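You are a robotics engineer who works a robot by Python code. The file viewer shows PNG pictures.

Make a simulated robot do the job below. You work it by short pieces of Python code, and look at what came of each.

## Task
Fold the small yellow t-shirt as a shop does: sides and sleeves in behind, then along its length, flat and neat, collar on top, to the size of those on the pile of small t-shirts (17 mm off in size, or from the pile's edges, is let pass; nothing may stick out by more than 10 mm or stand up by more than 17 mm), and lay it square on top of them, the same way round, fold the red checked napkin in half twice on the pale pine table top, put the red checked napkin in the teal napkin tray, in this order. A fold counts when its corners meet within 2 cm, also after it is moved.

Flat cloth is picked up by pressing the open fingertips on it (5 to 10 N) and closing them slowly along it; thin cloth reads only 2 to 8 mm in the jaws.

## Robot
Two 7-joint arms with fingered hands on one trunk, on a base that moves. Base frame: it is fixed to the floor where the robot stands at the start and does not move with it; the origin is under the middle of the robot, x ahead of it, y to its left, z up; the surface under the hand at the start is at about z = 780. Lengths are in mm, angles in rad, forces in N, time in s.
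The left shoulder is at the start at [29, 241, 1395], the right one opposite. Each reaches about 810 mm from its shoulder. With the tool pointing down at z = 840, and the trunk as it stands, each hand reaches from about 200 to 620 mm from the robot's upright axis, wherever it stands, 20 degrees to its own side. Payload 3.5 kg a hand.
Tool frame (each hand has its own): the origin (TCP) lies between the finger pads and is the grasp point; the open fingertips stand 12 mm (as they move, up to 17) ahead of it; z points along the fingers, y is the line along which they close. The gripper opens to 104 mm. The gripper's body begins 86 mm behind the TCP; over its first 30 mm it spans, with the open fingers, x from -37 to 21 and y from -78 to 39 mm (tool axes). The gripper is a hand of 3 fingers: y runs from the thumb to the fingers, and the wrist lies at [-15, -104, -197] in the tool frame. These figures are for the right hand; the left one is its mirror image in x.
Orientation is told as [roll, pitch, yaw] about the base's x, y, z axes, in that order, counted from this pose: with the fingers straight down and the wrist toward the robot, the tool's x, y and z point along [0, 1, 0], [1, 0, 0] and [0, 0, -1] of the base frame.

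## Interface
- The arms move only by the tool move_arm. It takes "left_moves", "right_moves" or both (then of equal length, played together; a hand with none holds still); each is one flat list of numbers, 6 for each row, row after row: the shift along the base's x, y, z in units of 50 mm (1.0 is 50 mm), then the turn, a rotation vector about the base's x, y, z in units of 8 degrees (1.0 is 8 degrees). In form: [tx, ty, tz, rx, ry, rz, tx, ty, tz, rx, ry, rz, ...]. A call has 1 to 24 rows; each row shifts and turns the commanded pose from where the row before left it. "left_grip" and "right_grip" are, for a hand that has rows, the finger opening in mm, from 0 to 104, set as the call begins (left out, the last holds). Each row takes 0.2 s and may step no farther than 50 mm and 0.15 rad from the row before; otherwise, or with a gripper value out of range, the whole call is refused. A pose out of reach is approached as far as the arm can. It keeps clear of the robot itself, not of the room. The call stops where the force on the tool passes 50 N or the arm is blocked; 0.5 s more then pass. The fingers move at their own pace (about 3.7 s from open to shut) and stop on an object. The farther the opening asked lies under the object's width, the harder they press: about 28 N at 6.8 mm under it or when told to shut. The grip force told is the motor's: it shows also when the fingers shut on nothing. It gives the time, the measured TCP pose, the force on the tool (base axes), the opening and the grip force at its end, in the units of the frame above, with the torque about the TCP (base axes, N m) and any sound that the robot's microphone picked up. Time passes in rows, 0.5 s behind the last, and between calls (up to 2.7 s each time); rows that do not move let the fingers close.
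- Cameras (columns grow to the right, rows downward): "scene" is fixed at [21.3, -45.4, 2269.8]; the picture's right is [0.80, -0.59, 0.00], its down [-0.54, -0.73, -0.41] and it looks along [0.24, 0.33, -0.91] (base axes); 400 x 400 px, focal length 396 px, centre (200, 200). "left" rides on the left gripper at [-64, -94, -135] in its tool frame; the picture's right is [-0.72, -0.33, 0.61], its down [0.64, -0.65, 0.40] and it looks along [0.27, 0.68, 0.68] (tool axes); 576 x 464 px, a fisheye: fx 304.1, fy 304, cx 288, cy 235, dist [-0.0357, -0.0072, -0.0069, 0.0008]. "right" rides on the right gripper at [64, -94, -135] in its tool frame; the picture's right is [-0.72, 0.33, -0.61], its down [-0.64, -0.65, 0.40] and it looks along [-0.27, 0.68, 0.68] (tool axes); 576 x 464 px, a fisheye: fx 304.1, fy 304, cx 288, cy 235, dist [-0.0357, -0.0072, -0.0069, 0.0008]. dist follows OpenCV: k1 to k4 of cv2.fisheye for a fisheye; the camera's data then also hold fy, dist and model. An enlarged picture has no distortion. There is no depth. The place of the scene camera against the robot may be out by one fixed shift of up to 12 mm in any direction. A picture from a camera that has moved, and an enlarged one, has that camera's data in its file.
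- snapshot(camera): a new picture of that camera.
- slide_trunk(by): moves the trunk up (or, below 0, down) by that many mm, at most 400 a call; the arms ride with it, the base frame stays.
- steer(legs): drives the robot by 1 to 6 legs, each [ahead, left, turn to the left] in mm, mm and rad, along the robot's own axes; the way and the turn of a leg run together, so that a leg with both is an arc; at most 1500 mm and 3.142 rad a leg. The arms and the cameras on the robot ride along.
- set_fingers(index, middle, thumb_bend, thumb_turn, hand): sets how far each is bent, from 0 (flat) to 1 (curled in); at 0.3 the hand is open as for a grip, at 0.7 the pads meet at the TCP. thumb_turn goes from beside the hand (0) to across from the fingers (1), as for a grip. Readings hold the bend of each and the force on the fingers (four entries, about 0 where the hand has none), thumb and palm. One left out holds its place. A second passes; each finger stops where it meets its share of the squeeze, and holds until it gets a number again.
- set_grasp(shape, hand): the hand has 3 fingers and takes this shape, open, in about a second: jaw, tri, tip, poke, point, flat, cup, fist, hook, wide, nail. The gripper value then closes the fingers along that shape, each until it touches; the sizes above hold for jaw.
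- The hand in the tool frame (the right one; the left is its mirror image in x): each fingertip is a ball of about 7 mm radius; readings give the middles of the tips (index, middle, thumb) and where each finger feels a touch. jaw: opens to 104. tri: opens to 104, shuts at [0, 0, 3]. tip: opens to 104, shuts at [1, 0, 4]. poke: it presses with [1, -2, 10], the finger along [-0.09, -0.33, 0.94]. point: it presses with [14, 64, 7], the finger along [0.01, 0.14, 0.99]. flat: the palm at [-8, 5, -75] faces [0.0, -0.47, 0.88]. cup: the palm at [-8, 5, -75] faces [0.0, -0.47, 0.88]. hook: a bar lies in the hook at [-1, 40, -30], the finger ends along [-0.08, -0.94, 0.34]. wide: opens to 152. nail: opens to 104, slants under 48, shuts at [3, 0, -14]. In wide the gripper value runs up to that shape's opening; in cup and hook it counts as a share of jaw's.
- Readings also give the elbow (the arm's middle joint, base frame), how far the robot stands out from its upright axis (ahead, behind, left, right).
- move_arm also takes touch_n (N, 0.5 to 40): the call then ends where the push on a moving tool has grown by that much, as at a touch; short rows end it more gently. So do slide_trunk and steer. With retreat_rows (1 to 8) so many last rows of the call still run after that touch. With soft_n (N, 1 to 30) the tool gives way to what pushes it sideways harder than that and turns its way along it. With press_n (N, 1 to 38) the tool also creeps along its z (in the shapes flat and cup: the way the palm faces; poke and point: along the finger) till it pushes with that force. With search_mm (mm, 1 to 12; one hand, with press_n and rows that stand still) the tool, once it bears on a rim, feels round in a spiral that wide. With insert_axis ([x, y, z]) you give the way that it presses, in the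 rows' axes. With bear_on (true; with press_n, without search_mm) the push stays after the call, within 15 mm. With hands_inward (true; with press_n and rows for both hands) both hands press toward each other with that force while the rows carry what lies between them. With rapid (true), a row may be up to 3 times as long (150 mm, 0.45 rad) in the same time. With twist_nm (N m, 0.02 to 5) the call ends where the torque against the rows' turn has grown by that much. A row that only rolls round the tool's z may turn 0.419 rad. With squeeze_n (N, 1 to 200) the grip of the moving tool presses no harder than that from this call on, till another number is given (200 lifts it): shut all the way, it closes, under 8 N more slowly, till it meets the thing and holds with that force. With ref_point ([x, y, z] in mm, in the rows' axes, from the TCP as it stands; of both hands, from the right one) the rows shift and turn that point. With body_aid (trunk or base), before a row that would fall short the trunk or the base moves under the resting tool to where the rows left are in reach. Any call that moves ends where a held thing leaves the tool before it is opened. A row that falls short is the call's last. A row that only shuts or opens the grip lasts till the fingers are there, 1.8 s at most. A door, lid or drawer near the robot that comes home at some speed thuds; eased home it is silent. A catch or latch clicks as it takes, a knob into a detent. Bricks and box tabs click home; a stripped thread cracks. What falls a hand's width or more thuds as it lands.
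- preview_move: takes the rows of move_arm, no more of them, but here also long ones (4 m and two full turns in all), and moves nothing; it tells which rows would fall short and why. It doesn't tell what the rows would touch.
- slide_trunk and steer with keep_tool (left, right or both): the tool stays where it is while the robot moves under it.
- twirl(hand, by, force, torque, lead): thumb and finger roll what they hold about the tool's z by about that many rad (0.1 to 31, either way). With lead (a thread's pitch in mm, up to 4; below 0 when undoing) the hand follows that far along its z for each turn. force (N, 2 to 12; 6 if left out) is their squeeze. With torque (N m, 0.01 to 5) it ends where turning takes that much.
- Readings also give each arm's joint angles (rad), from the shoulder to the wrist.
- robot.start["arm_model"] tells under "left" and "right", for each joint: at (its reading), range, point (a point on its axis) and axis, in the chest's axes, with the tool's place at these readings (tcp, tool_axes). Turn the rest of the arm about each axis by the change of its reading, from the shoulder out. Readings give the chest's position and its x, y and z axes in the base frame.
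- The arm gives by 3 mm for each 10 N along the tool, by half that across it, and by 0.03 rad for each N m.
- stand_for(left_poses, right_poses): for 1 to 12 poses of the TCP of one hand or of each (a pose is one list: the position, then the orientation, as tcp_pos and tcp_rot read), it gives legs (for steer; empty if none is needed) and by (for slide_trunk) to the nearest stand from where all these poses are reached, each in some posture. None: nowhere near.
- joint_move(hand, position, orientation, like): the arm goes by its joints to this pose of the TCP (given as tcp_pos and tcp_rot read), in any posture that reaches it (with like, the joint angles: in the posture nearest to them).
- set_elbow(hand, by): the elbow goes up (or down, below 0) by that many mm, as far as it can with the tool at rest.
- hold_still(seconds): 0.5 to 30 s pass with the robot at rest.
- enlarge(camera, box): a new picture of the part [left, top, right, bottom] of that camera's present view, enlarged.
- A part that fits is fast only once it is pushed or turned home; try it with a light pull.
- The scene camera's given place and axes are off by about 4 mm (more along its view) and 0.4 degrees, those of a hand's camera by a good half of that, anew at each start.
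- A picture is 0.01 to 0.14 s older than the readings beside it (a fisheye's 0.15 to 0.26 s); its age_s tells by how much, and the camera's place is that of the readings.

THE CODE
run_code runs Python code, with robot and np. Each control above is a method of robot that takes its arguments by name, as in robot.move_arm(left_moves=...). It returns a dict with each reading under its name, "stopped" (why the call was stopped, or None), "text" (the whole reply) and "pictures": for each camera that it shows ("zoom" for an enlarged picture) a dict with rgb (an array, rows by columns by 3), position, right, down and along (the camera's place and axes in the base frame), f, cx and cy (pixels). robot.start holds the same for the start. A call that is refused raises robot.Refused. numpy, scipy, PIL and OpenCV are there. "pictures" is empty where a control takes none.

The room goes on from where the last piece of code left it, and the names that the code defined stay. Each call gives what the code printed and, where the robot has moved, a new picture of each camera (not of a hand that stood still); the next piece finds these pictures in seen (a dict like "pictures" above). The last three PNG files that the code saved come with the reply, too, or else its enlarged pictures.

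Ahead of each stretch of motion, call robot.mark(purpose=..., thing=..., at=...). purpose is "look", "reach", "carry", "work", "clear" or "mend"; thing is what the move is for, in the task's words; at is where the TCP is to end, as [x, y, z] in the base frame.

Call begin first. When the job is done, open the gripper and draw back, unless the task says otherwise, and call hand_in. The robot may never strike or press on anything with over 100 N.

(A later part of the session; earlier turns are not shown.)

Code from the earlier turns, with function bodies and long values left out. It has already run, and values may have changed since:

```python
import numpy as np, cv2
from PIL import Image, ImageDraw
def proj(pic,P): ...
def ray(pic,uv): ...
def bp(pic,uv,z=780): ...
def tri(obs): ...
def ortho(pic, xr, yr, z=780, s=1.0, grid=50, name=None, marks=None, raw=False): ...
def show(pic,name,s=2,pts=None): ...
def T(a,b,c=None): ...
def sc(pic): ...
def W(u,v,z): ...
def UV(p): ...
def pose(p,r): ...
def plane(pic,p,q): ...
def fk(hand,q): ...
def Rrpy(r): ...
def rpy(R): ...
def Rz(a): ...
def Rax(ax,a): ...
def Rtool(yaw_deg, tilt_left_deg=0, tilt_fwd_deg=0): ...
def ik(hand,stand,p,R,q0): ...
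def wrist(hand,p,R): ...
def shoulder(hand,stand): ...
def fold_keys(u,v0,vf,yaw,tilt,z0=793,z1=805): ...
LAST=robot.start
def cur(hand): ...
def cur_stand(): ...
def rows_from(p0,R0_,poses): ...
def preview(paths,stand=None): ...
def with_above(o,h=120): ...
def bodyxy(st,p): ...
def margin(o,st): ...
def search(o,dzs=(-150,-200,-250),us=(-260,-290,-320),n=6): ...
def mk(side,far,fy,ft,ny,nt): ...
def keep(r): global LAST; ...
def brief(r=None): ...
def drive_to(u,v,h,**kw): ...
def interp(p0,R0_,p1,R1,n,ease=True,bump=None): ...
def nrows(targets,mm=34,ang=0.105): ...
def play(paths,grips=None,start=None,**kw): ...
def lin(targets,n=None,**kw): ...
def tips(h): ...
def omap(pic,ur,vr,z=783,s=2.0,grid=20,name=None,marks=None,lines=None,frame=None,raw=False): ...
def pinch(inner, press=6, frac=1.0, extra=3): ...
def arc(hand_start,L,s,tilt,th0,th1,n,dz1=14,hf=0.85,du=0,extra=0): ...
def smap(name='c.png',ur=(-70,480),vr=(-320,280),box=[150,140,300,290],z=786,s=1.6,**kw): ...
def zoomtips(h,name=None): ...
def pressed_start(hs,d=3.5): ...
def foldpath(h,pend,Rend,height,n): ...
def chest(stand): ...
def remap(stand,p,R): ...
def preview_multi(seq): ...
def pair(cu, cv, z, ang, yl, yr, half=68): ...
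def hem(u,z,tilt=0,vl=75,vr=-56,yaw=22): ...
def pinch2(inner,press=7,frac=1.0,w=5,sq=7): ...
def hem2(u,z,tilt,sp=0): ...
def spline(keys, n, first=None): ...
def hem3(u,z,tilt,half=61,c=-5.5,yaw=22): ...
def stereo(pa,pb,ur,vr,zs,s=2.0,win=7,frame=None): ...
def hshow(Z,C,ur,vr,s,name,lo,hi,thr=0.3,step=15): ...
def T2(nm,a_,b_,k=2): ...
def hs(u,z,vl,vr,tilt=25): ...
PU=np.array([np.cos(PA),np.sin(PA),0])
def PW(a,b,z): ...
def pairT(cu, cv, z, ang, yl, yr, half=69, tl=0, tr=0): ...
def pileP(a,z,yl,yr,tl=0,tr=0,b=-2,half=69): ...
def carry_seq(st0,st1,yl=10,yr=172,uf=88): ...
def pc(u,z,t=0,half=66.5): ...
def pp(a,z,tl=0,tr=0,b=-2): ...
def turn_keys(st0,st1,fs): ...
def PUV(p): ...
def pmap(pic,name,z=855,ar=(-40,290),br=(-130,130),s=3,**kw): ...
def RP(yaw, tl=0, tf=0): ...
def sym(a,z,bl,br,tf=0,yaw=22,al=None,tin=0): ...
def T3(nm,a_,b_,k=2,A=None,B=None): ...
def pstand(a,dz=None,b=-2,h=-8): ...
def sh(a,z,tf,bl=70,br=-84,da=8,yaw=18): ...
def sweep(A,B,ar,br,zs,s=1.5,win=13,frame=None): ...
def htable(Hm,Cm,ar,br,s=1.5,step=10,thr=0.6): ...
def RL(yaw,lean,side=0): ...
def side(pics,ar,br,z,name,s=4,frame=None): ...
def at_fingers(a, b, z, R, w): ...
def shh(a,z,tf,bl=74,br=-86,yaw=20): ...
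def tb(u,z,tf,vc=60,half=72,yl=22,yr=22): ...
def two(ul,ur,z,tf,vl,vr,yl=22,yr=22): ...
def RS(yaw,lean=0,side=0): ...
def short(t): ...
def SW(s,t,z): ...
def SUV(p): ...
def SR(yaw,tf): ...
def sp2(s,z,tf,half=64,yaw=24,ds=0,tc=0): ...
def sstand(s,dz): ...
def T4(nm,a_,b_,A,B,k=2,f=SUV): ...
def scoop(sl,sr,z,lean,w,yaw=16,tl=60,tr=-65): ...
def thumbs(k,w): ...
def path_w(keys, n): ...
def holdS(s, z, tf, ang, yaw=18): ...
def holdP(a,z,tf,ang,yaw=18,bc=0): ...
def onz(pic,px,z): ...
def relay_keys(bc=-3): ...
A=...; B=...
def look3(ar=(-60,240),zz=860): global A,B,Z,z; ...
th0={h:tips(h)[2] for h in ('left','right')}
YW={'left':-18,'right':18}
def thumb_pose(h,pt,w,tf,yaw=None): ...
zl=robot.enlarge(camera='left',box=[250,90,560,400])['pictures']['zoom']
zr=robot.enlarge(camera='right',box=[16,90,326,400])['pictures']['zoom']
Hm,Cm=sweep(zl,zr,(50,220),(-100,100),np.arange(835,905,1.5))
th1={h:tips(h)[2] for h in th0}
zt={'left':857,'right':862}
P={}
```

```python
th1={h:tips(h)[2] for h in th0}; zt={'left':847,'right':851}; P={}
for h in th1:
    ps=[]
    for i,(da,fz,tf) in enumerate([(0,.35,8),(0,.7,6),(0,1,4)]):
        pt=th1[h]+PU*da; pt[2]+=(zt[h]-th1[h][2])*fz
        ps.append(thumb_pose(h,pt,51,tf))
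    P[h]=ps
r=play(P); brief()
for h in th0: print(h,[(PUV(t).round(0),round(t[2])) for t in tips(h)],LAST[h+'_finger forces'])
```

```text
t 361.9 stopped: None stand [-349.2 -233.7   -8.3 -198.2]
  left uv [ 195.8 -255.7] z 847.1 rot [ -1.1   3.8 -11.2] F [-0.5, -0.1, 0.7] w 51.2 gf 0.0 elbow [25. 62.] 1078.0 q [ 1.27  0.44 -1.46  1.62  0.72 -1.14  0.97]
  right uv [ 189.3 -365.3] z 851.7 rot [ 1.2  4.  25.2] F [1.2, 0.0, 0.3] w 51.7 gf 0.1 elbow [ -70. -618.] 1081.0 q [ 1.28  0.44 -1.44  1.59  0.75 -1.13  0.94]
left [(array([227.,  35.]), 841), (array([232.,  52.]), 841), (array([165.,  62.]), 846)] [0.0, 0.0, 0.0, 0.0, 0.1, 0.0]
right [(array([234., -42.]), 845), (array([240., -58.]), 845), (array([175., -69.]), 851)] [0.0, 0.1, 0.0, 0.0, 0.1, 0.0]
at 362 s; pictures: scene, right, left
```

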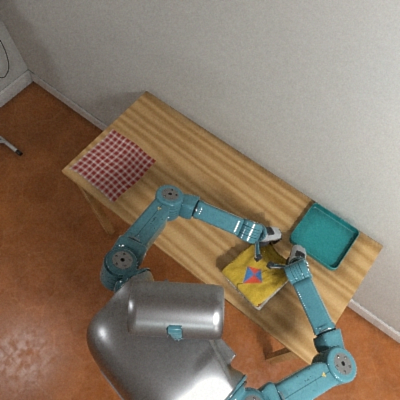

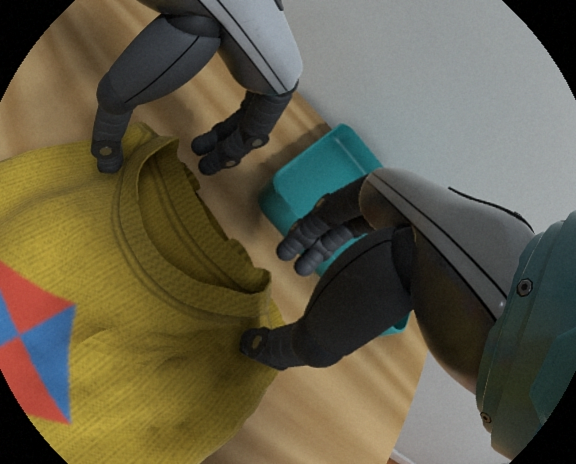

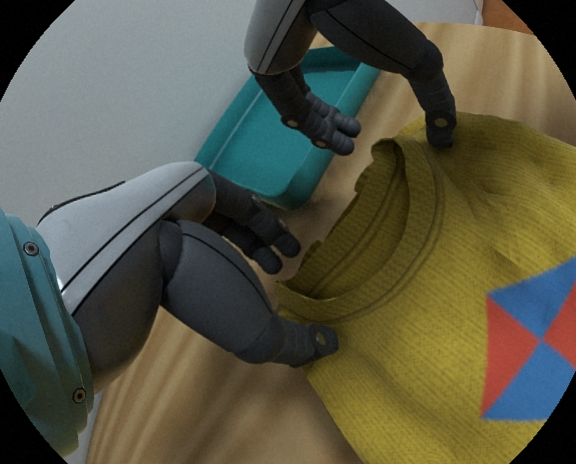

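```python
P={h:[(cur(h)[0]+PU*d+np.array([0,0,-min(d,3)*0.7]),cur(h)[1]) for d in (2,5,8,11,13)] for h in th0}
r=play(P); brief(); look3(zz=862)
for h in th0: print(h,[(PUV(t).round(0),round(t[2])) for t in tips(h)],LAST[h+'_finger forces'])
```

```text
t 363.5 stopped: None stand [-349.2 -233.7   -8.3 -198.4]
  left uv [ 208.3 -257.3] z 845.3 rot [ -1.1   3.8 -11.2] F [-1.1, -0.3, 0.7] w 52.1 gf 0.1 elbow [28. 56.] 1082.0 q [ 1.29  0.42 -1.48  1.56  0.75 -1.1   0.95]
  right uv [ 202.7 -367.4] z 849.7 rot [ 1.2  4.  25.2] F [-0.2, -0.8, -0.1] w 52.0 gf 0.0 elbow [ -67. -611.] 1081.0 q [ 1.29  0.42 -1.44  1.52  0.77 -1.1   0.89]
left [(array([240.,  35.]), 839), (array([244.,  52.]), 839), (array([178.,  62.]), 844)] [0.0, 0.1, 0.0, 0.1, 0.0, 0.0]
right [(array([248., -43.]), 843), (array([254., -58.]), 843), (array([188., -69.]), 849)] [0.0, 0.0, 0.0, 0.0, 0.0, 0.1]
at 364 s; pictures: scene, right, left, z.png, s.png
```

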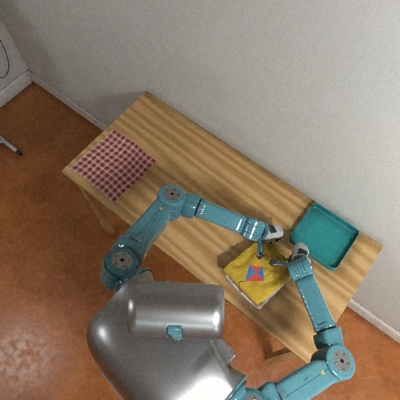

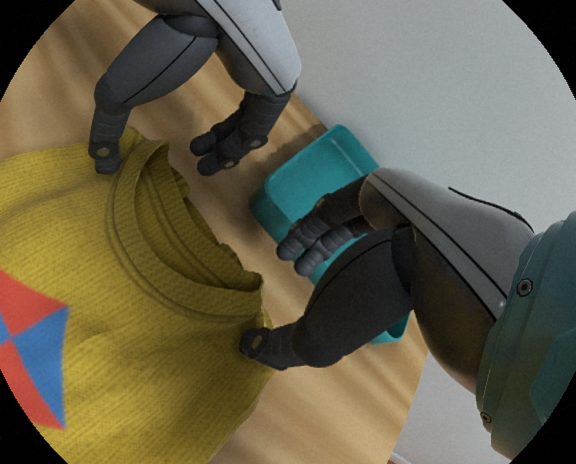

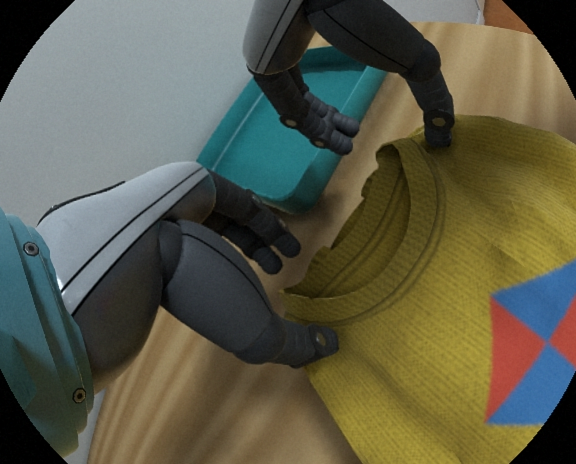

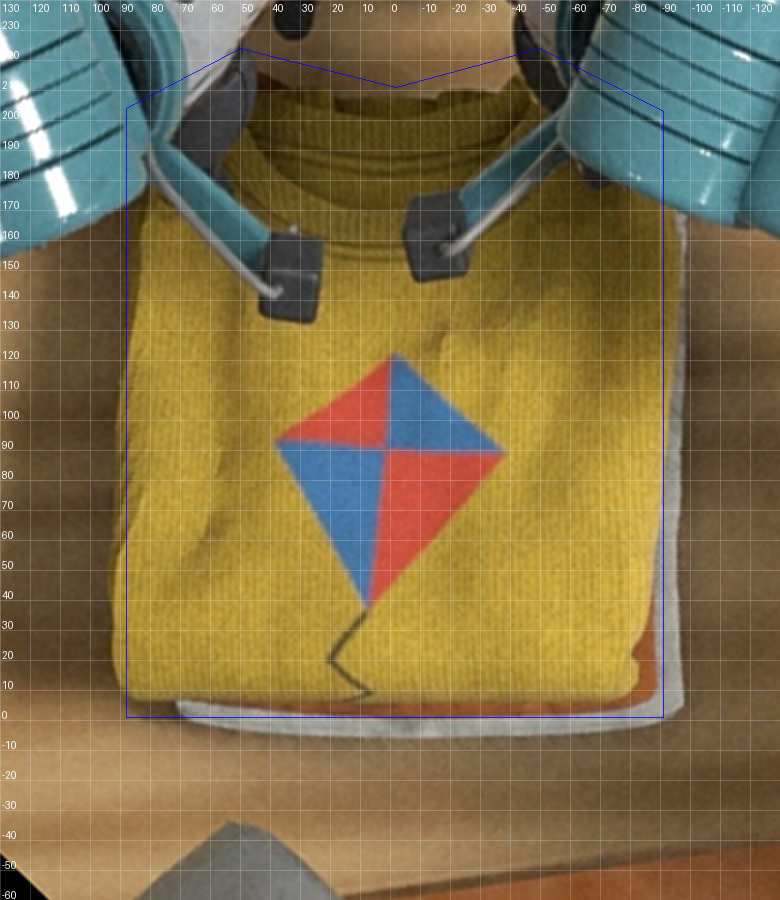

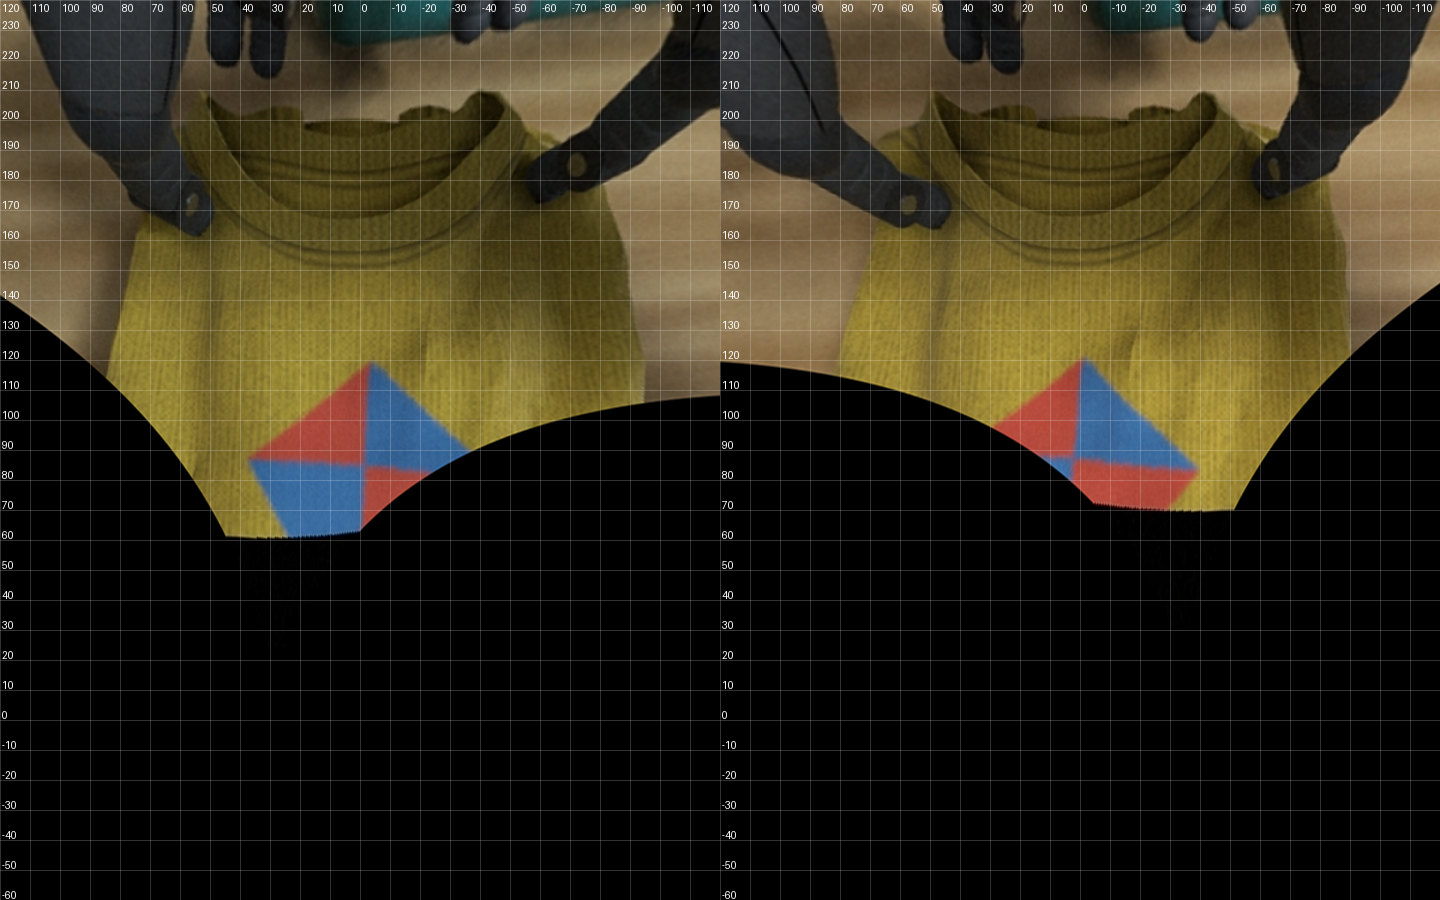

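```python
robot.mark(purpose="clear", thing="small yellow t-shirt", at=[float(x) for x in PW(160,0,950)])
k1={h:(cur(h)[0]+np.array([0,0,32]),cur(h)[1]) for h in th0}
k2={'left':(PW(165,85,950),RP(-18,0,8)),'right':(PW(165,-85,950),RP(18,0,8))}
P=spline([k1,k2],9); print(preview(P))
r=play(P); brief(); look3(zz=862,ar=(-40,260))
```

```text
every row is in reach
t 366.8 stopped: None stand [-349.1 -233.7   -8.3 -198.4]
  left uv [ 168.8 -218. ] z 949.1 rot [ -2.6   7.4 -11. ] F [0.3, -0.2, 0.1] w 51.0 gf 0.2 elbow [ 29. 104.] 1131.0 q [ 1.44  0.59 -1.37  1.87  0.98 -1.35  0.97]
  right uv [ 144.4 -386.5] z 949.2 rot [ 2.4  7.3 25.2] F [1.6, -0.3, -0.7] w 51.7 gf 0.1 elbow [ -79. -658.] 1126.0 q [ 1.42  0.59 -1.34  1.87  0.97 -1.36  0.96]
at 367 s; pictures: scene, right, left, z.png, s.png
```

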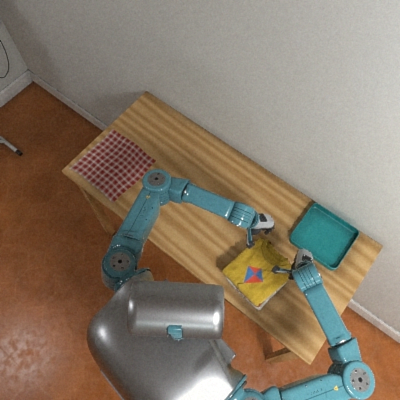

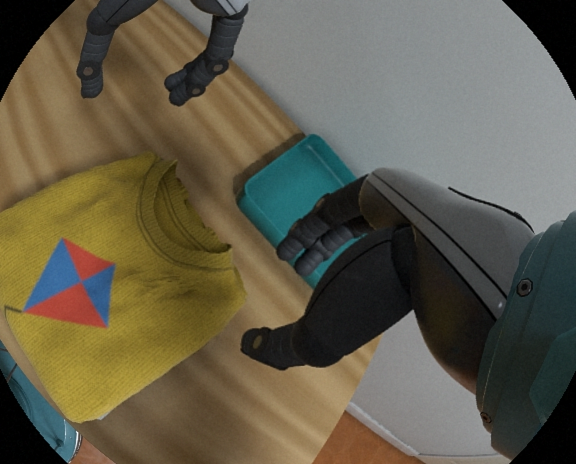

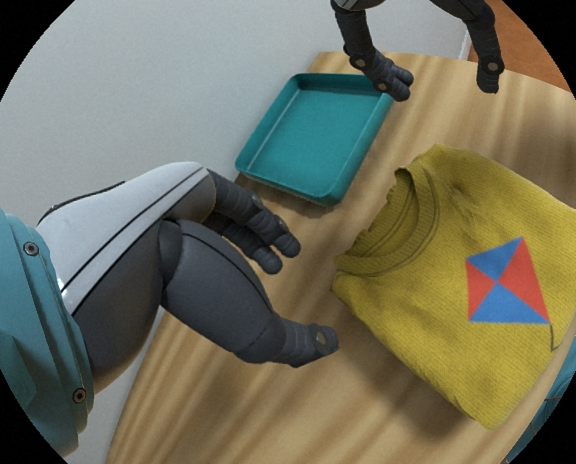

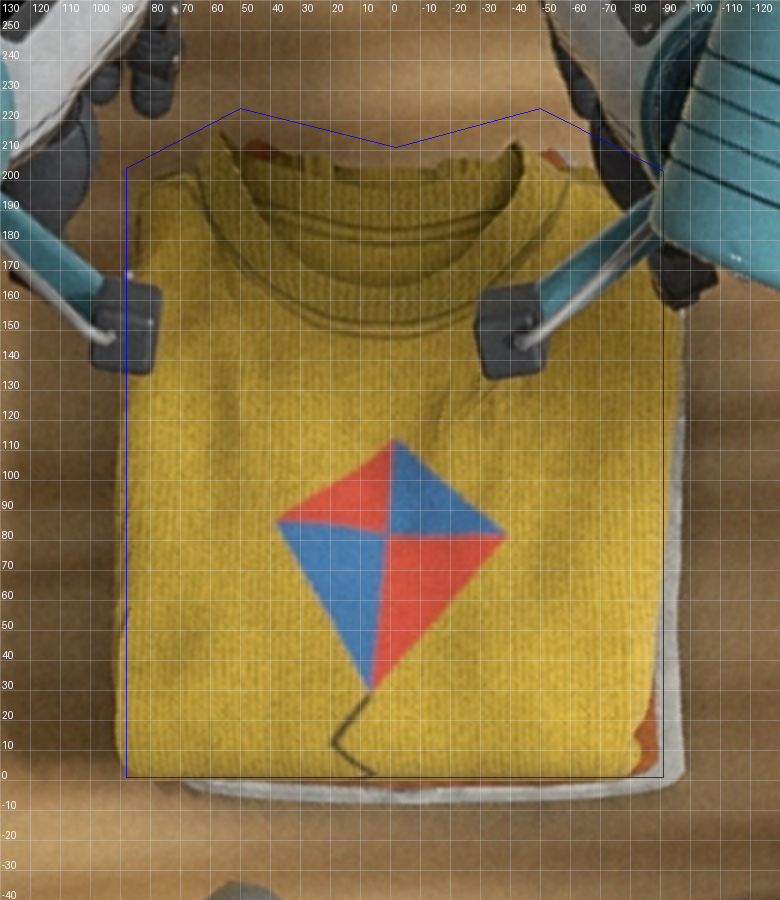

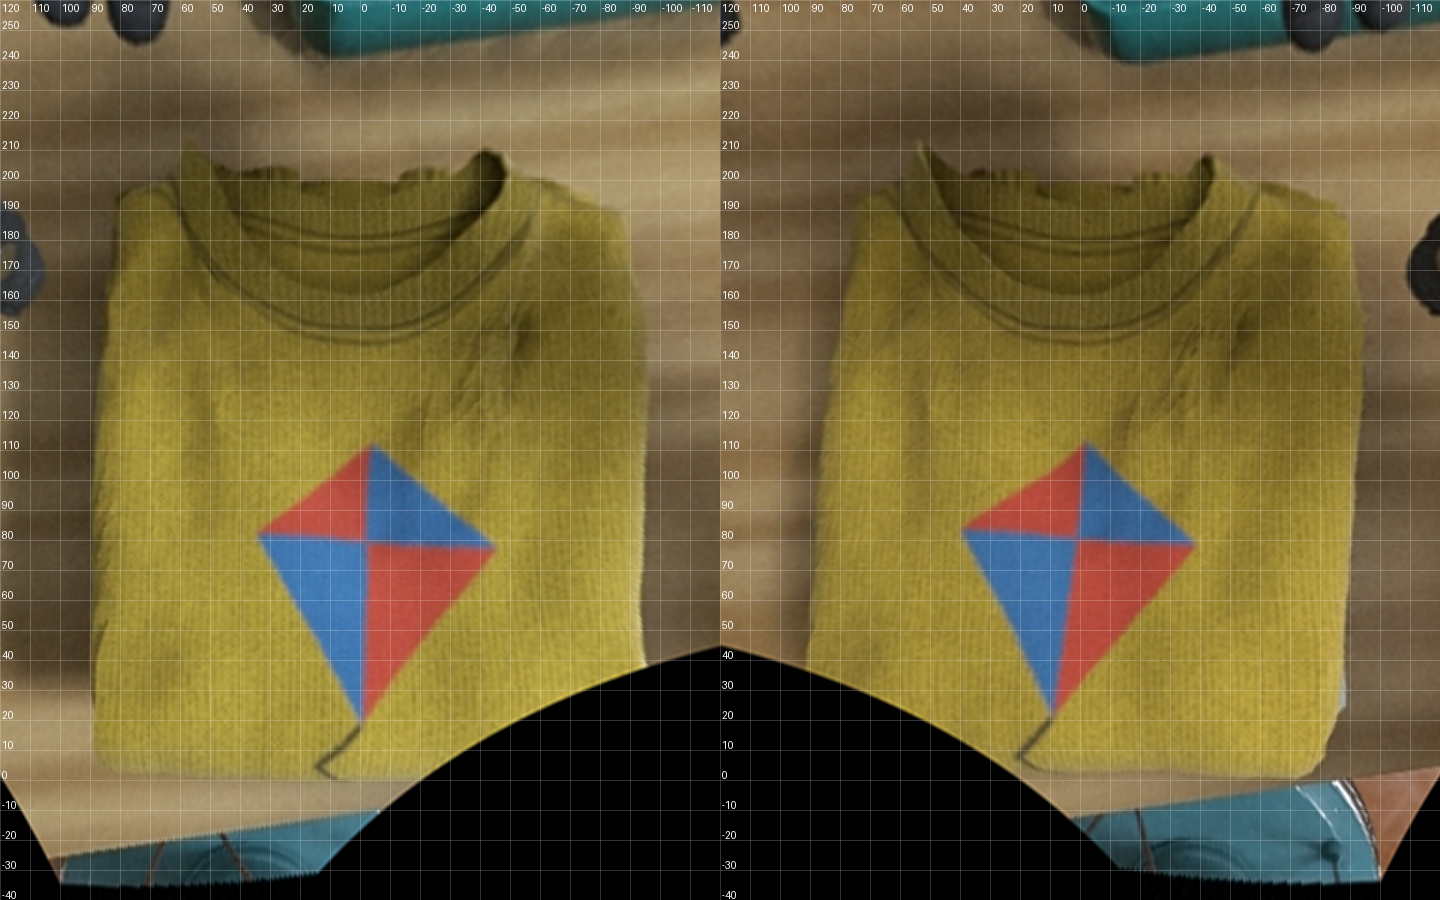

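```python
zl=robot.enlarge(camera='left',box=[300,130,576,440])['pictures']['zoom']; zr=robot.enlarge(camera='right',box=[0,130,276,440])['pictures']['zoom']
Hm,Cm=sweep(zl,zr,(-10,220),(-100,100),np.arange(835,905,1.0),s=2.5,win=22); htable(Hm,Cm,(-10,220),(-100,100),s=2.5,thr=0.4)
side([zl,zr],(-20,240),(-120,120),866,'s.png',s=3)
Image.fromarray(zl['rgb']).resize((zl['rgb'].shape[1]*2,zl['rgb'].shape[0]*2),Image.LANCZOS).save('zl.png');Image.fromarray(zr['rgb']).resize((zr['rgb'].shape[1]*2,zr['rgb'].shape[0]*2),Image.LANCZOS).save('zr.png')
```

```text
95   85   75   65   55   45   35   25   15    5   -5  -15  -25  -35  -45  -55  -65  -75  -85  -95
 215  847  866    .    .    .  852  850  850  846  856  841  849  872  855  878  879  858  860  842  865
 205    .  855  854  856    .    .  859  850  849  835  847  850  855  856  867  868  860  855    .    .
 195    .  852  855  858  859  864  852  852  851  851  837  847  857  869  869  868  862  854    .    .
 185  861    .    .  858  858  862  859  853  852  852  846  853  856  866  868  865    .    .    .    .
 175    .  849  855    .  854  855  857  856  852  852  853  857  860  864  865  865  859    .    .  859
 165  849  850  851  849  851  854  856  857  859  854  861  861  861  865  865  863    .    .    .  900
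 155  851  851  852    .    .    .  858  859  861  849  863  863  863  864  864  862    .  872    .    .
 145  854  854    .  857    .    .    .  862  861  865  867  866  865    .  864  862  870  872    .    .
 135  853  855  848  859    .  864    .  866  866  868  867  867  868  870  869  869  870  871  870    .
 125  855    .  862    .    .  866  866  867  866  867  867  868  870  873  871  871  871  872    .  865
 115  857  857  843  861    .  867  868  835  865  865  866  872  873  874  873  872  872  873  867  866
 105  858  857  864    .    .  856  869  869  865  864  865    .  873  874  874  873  873  875  867  867
  95  858    .    .    .    .    .  870  871  870  865  865  869  872  873  874  874  876  877  868  867
  85  859    .    .    .    .  860  872  877  840    .  867  868  871  874  874    .  878  860  869  868
  75  860    .    .    .    .  848  872  873    .    .  870    .    .  876  875    .  847  854  870  870
  65  861    .    .  887    .    .    .  874    .    .    .    .  877  877    .  841  848  869  870  870
  55  864    .  871  887    .  857  857    .  874    .    .  877  877  854  861  842  842  864  872  872
  45  864  870    .    .    .    .  893  893  878    .  880  878    .    .  842  844  883  864  875  875
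  35    .  870  845  868  861  860  878  862    .  880  880  879  857  844  884  867  883    .  875  875
  25    .    .  838  862  839  860  861  862  885  884  880  844  844  845  839  868  842  877  877  873
  15  867    .    .    .  839  840    .    .  883  884    .  844    .  837    .  848  842  878  879    .
   5    .    .    .    .    .  903  887    .    .    .    .    .    .    .    .    .    .  878    .    .
  -5  849  852  874  868  874  875  873  868  870  868    .    .    .    .  894    .    .    .    .    .
at 367 s; pictures: s.png, zl.png, zr.png
```

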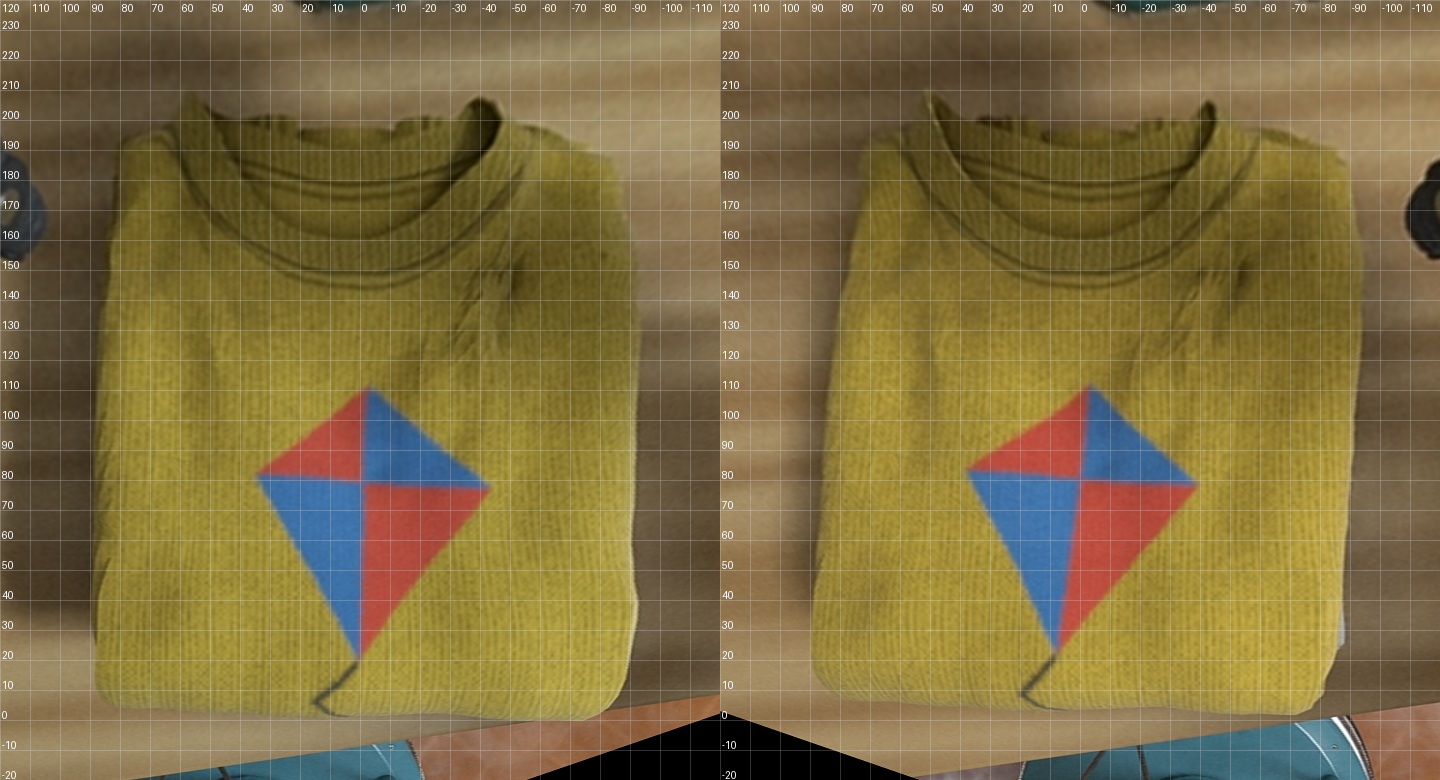

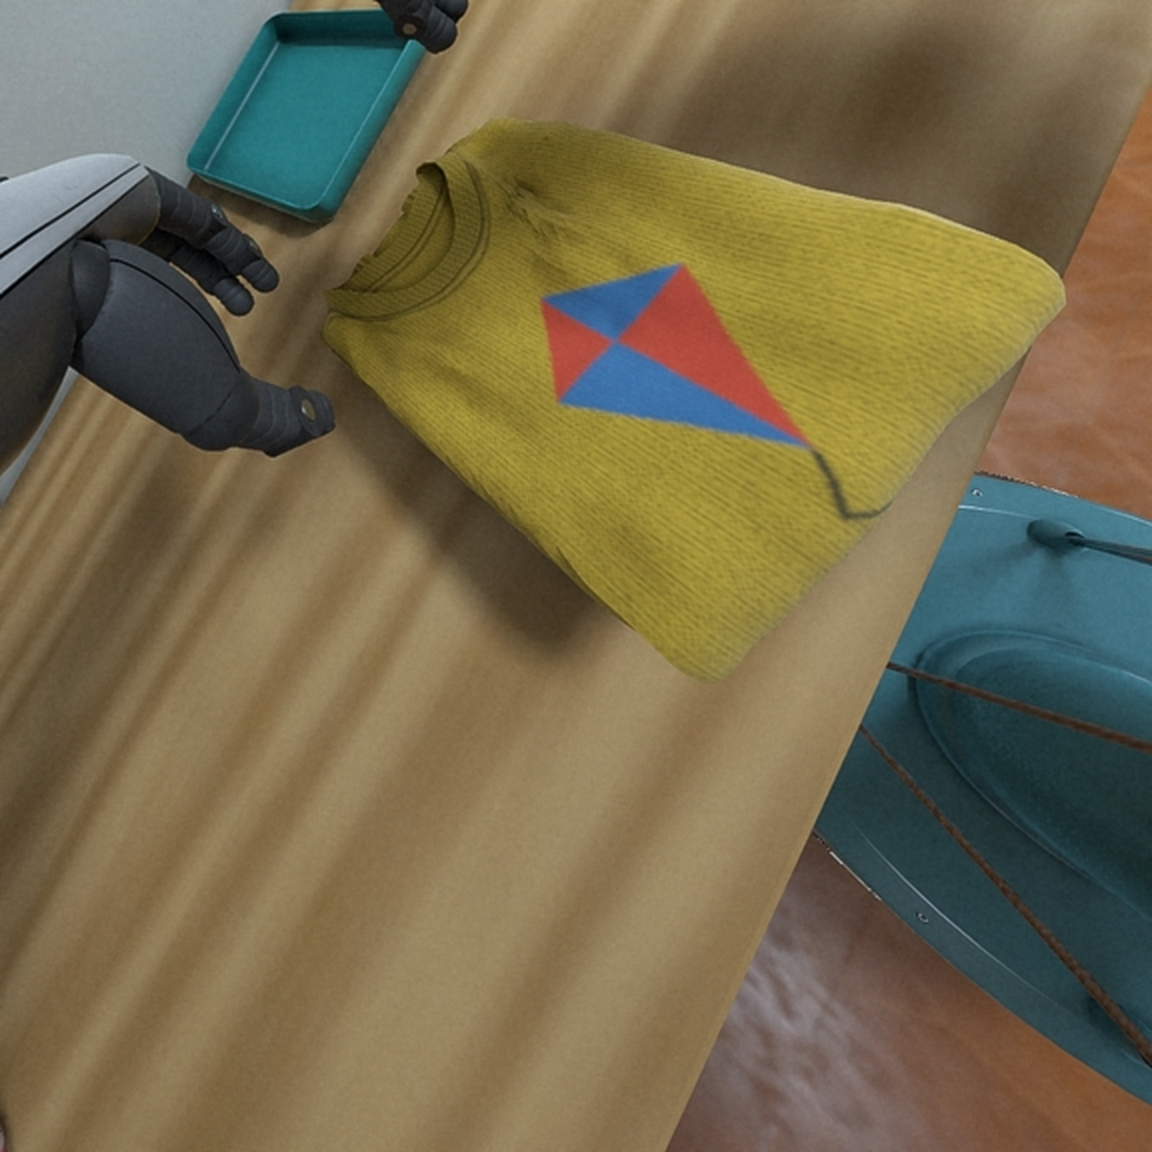

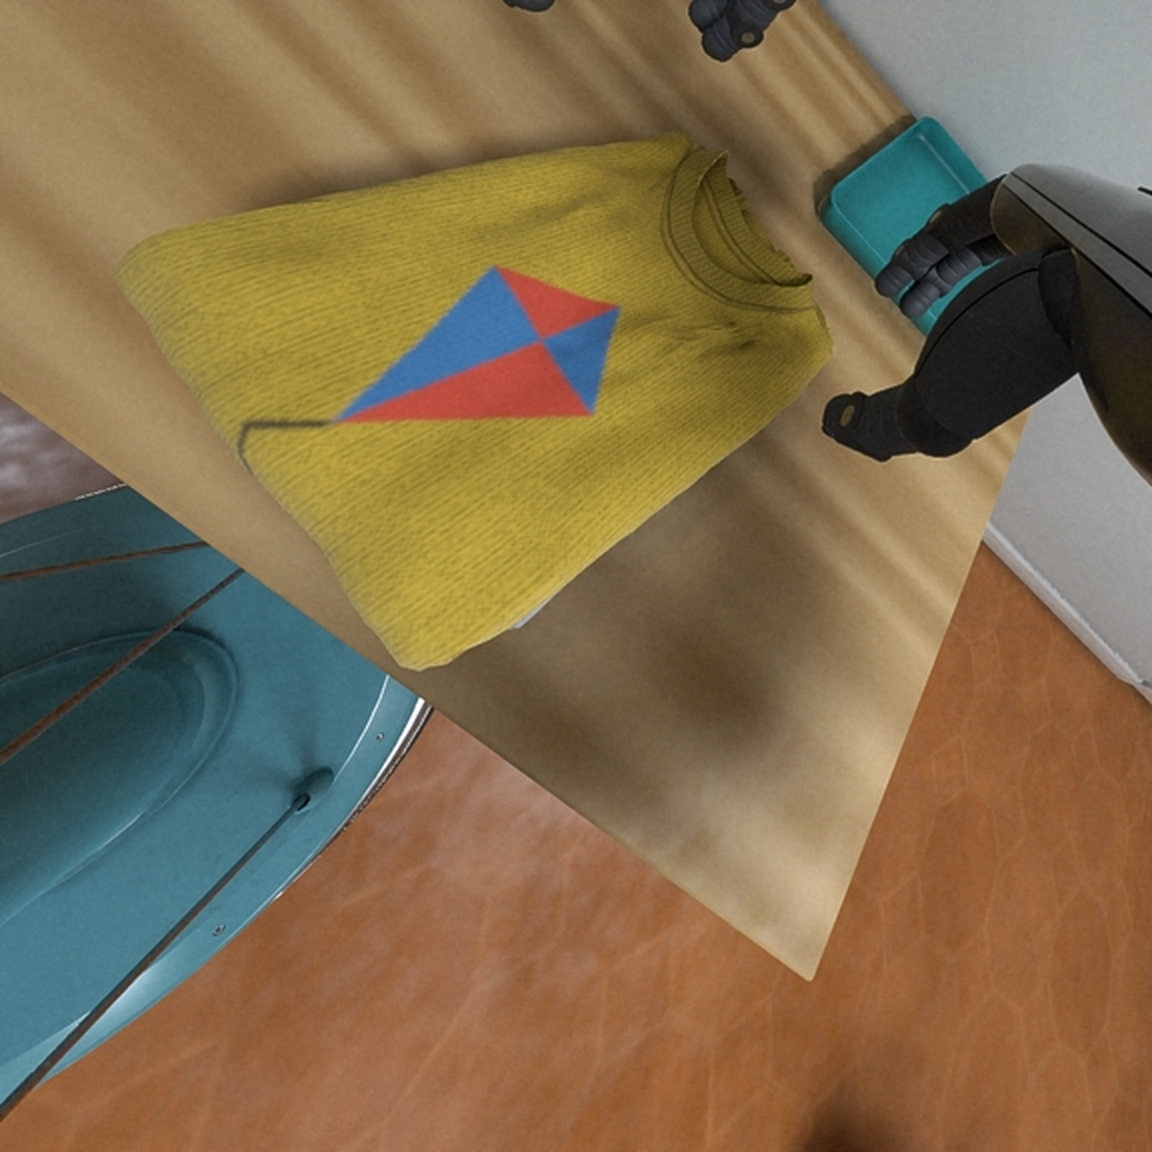

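```python
T4('kite bottom',(812,448),(333,423),zl,zr,f=PUV); T4('string corner',(848,516),(244,427),zl,zr,f=PUV); T4('kite c',(615,341),(541,342),zl,zr,f=PUV)
T4('L collar tip',(325,292),(727,155),zl,zr,f=PUV); T4('R collar tip',(420,166),(811,277),zl,zr,f=PUV)
def finger_pose(h,pt,w,tf,yaw=None):
    R=RP(YW[h] if yaw is None else yaw,0,tf); x=2.4 if h=='left' else -2.4
    return (pt-R@np.array([x,w/2+7,4]),R)
def pat(bl,br_,z,a=20,tf=6): return {'left':finger_pose('left',PW(a,bl,z),51,tf),'right':finger_pose('right',PW(a,br_,z),51,tf)}
for k in [pat(66,-24,900),pat(66,-24,830),pat(22,-68,900),pat(22,-68,830)]: print({h:(PUV(p).round(0),round(p[2])) for h,(p,_) in k.items()})
for a0 in (-345,-380,-420): print(a0,preview_multi([(pstand(a0,b=0),k) for k in [pat(66,-24,900),pat(66,-24,830),pat(22,-68,900),pat(22,-68,830)]]))
```

```text
kite bottom [24.5  3.8] 881.1 [1. 1.]
string corner [ 9.7 16.1] 876.1 [0.9 0.9]
kite c [79.5 -1. ] 866.6 [0.3 0.3]
L collar tip [218.4  56.4] 848.3 [0. 0.]
R collar tip [207.7 -43.3] 862.6 [0.8 0.8]
{'left': (array([-11.,  74.]), 907), 'right': (array([-11., -32.]), 907)}
{'left': (array([-11.,  74.]), 837), 'right': (array([-11., -32.]), 837)}
{'left': (array([-11.,  30.]), 907), 'right': (array([-11., -76.]), 907)}
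{'left': (array([-11.,  30.]), 837), 'right': (array([-11., -76.]), 837)}
-345 every row is in reach
-380 every row is in reach
-420 every row is in reach
at 367 s; pictures: scene
```

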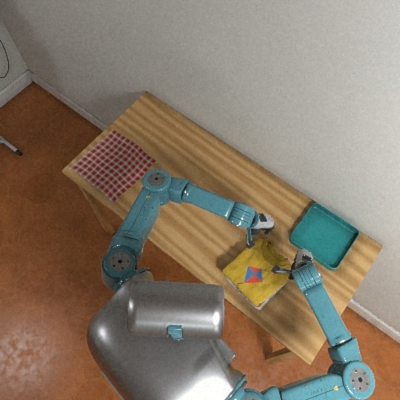

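```python
k=pat(22,-68,893)
robot.mark(purpose="work", thing="small yellow t-shirt", at=[float(x) for x in pat(22,-68,835)['left'][0]])
P=spline([pat(30,-70,925,a=60),k,pat(22,-68,868)],10); print(preview(P))
r=play(P)
P=lin(pat(22,-68,822),n=9)
r=play(P,touch_n=3.5); brief()
for h in th0: print(h,[(PUV(t).round(0),round(t[2])) for t in tips(h)],LAST[h+'_finger forces'])
```

```text
every row is in reach
STOPPED stopped in row 9 (left hand): the force on the tool changed by as much as was asked; the commanded pose now lies on the row's line, as far along as the tool got
t 372.8 stopped: stopped in row 9 (left hand): the force on the tool changed by as much as was asked; the commanded pose now lies on the row's line, as far along as the tool got stand [-349.2 -233.7   -8.3 -198. ]
  left uv [ -14.6 -249. ] z 831.7 rot [ -1.9   5.4 -11.2] F [-0.5, 0.0, 3.1] w 51.5 gf 0.0 elbow [ 6. 75.] 1045.0 q [ 1.16  0.47 -1.71  2.27  0.4  -1.54  1.52]
  right uv [ -28.7 -352.3] z 831.5 rot [ 1.9  5.4 25.2] F [0.4, -0.1, 1.8] w 51.4 gf 0.1 elbow [-127. -667.] 1049.0 q [ 1.11  0.65 -1.67  2.36  0.37 -1.48  1.44]
left [(array([18., 13.]), 825), (array([22., 29.]), 824), (array([-44.,  40.]), 831)] [0.0, 0.0, 0.1, 0.0, 0.0, 0.0]
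right [(array([ 17., -60.]), 824), (array([ 23., -77.]), 823), (array([-44., -86.]), 831)] [0.1, 0.0, 0.0, 0.1, 0.0, 0.1]
at 373 s; pictures: scene, right, left
```

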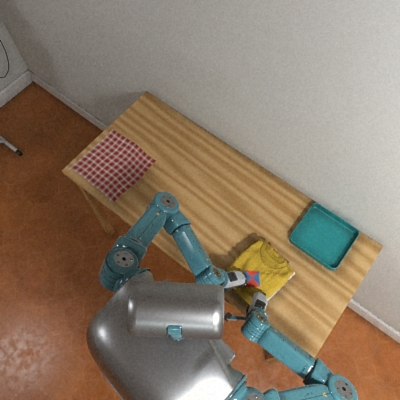

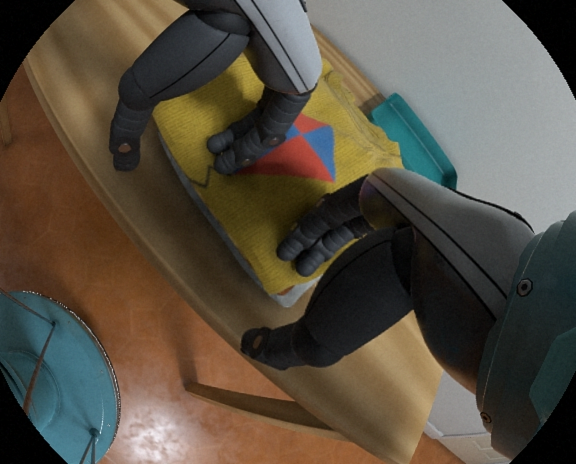

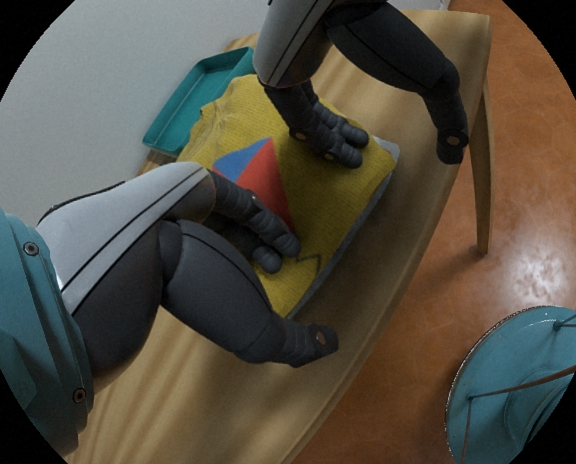

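```python
P=spline([pat(22,-68,880),pat(40,-50,905),pat(62,-28,905)],9)
r=play(P); brief(); look3(zz=866,ar=(-40,260))
zl=robot.enlarge(camera='left',box=[160,90,440,370])['pictures']['zoom']; zr=robot.enlarge(camera='right',box=[136,90,416,370])['pictures']['zoom']
Image.fromarray(np.hstack([zl['rgb'],zr['rgb']])).resize((2304,1152),Image.LANCZOS).save('zz.png')
```

```text
t 375.3 stopped: None stand [-349.2 -233.7   -8.3 -198. ]
  left uv [  -8.  -208.7] z 912.2 rot [ -1.8   6.  -11.1] F [0.1, -0.1, 0.0] w 51.4 gf 0.1 elbow [ 13. 112.] 1089.0 q [ 1.29  0.61 -1.53  2.49  0.66 -1.65  1.48]
  right uv [ -23.  -313.1] z 912.4 rot [ 2.1  6.1 25.2] F [0.9, -0.4, -0.7] w 51.8 gf 0.1 elbow [ -77. -625.] 1075.0 q [ 1.26  0.47 -1.51  2.41  0.65 -1.71  1.5 ]
at 375 s; pictures: scene, right, left, z.png, s.png
```

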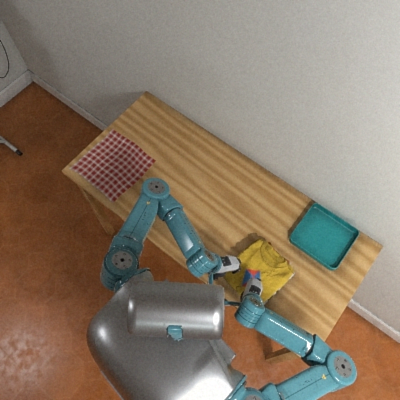

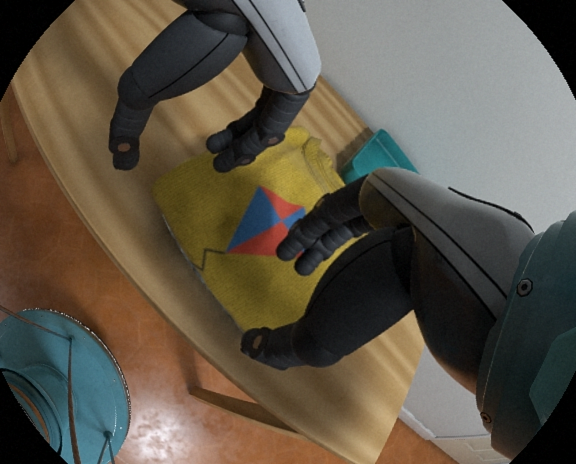

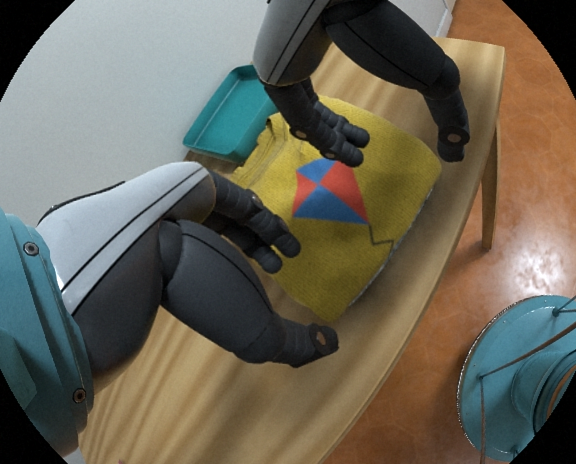

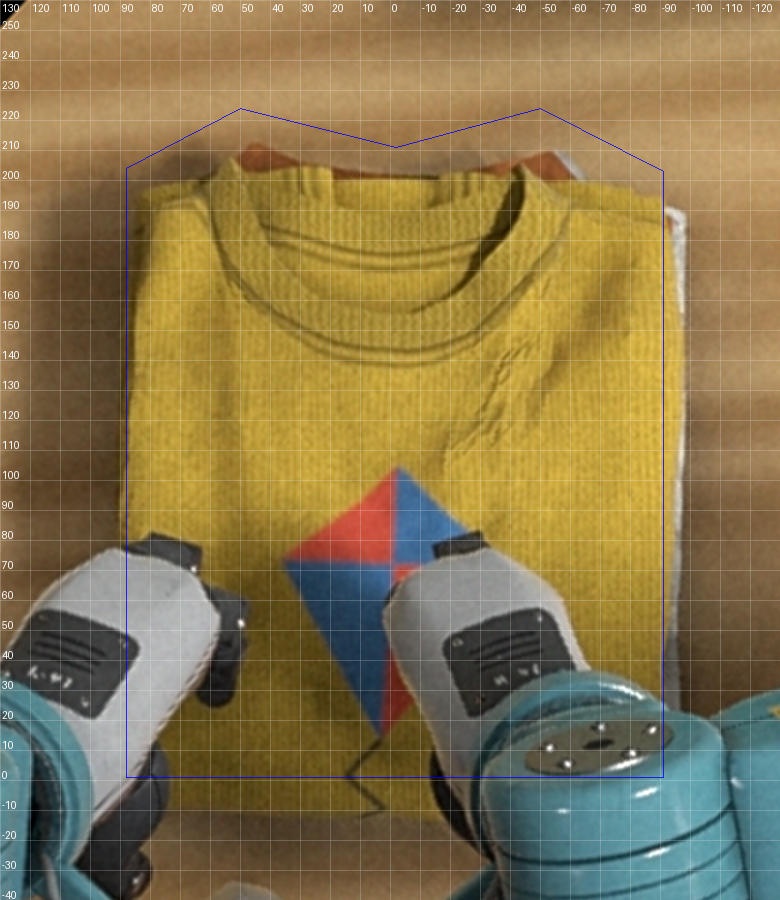

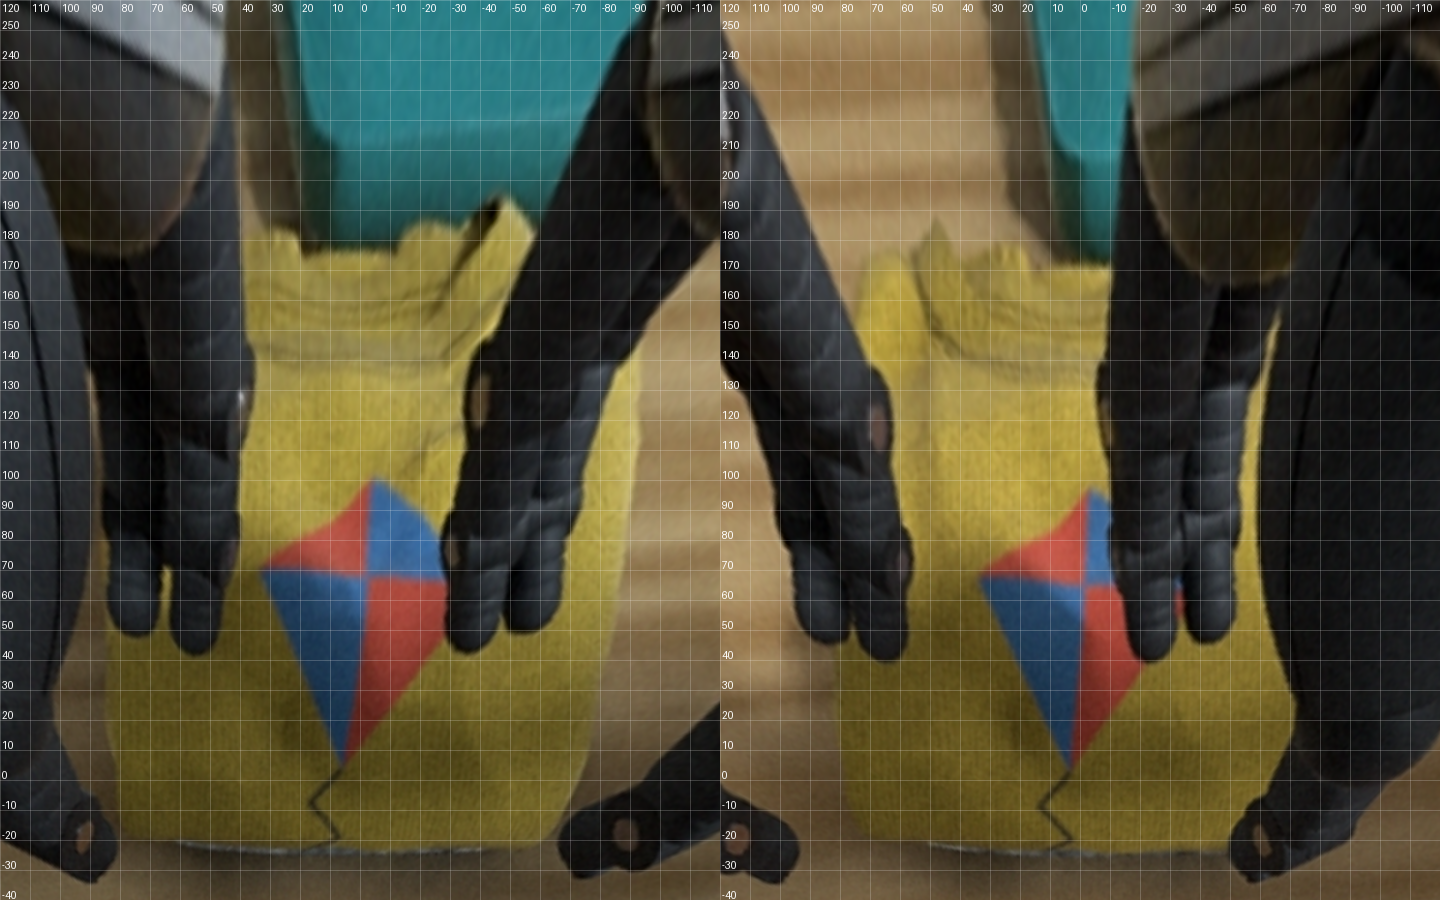

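```python
show(A,'l.png',2); show(B,'r.png',2)
Image.fromarray(zl['rgb']).resize((1152,1152),Image.LANCZOS).save('zl.png');Image.fromarray(zr['rgb']).resize((1152,1152),Image.LANCZOS).save('zr.png')
Hm,Cm=sweep(zl,zr,(-30,220),(-100,100),np.arange(820,895,1.0),s=2.5,win=22); htable(Hm,Cm,(-30,220),(-100,100),s=2.5,thr=0.4)
import os; os.remove('l.png'); os.remove('r.png')
```

```text
95   85   75   65   55   45   35   25   15    5   -5  -15  -25  -35  -45  -55  -65  -75  -85  -95
 215    .  833    .    .    .    .    .  823  820  820    .    .    .    .    .    .    .    .    .    .
 205    .    .    .    .    .    .    .  830  827  826    .    .    .    .    .    .    .    .    .    .
 195    .    .    .    .    .    .    .  837  834  820    .    .    .    .    .    .    .    .    .    .
 185    .    .    .    .    .    .    .    .  823  827    .    .    .    .    .    .    .    .    .    .
 175    .    .  821    .    .    .    .    .  834  835    .    .    .    .  841    .    .    .    .    .
 165    .    .  825  843    .    .    .  821  828  842    .    .    .    .  842    .    .    .  834  834
 155    .    .  846  847    .    .    .  851  850  851    .    .    .  844  842    .    .    .    .    .
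 145    .    .    .    .    .    .    .  858  856  825    .    .    .  874  872    .    .    .    .    .
 135    .    .  885  884    .    .    .    .  865  868    .    .    .    .    .    .    .    .    .    .
 125    .    .  836  849    .    .    .  889  890  857    .    .    .  820    .    .    .    .    .    .
 115    .    .    .    .    .    .    .  867  853  869    .    .  862  859  820    .    .    .    .    .
 105    .    .    .  843    .    .    .  866  839  852    .    .    .  855    .    .  857  885    .    .
  95    .    .    .    .    .  878    .  866    .  854    .    .    .  832  832    .    .  873    .    .
  85    .    .    .    .    .    .    .  853  874    .    .    .    .  830  831    .  875  874  850    .
  75    .    .    .    .    .    .    .    .    .  865    .    .    .    .    .    .    .    .    .    .
  65    .    .    .    .    .    .    .    .    .  868    .    .    .    .    .    .  828    .    .    .
  55    .    .    .    .    .    .    .    .    .  878    .    .    .    .  820    .    .    .    .    .
  45  848    .    .    .    .    .  858  862    .    .    .    .    .    .    .    .    .    .    .    .
  35  851  854  858  827    .    .    .    .    .    .    .    .    .    .    .    .    .    .    .    .
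  25    .  854  857  857  858  856  851  849    .    .  858  863    .    .    .    .    .    .    .    .
  15    .  852  856  857  858  855  850  848  841  844  856  858    .    .    .  863    .    .    .    .
   5    .  848  853  853  820  851  848  848  845  845    .  854    .    .    .    .    .    .    .    .
  -5    .    .  827  820  820  821  825  826  848  847  820  820  820  820    .    .    .    .    .  831
 -15    .    .  845  854  829  831  837  840  832  829  828  829  828  824    .    .    .    .    .    .
 -25    .    .  844  868    .  850  853  854  854  848  848  876  853  845    .  878    .    .    .    .
at 375 s; pictures: zl.png, zr.png
```

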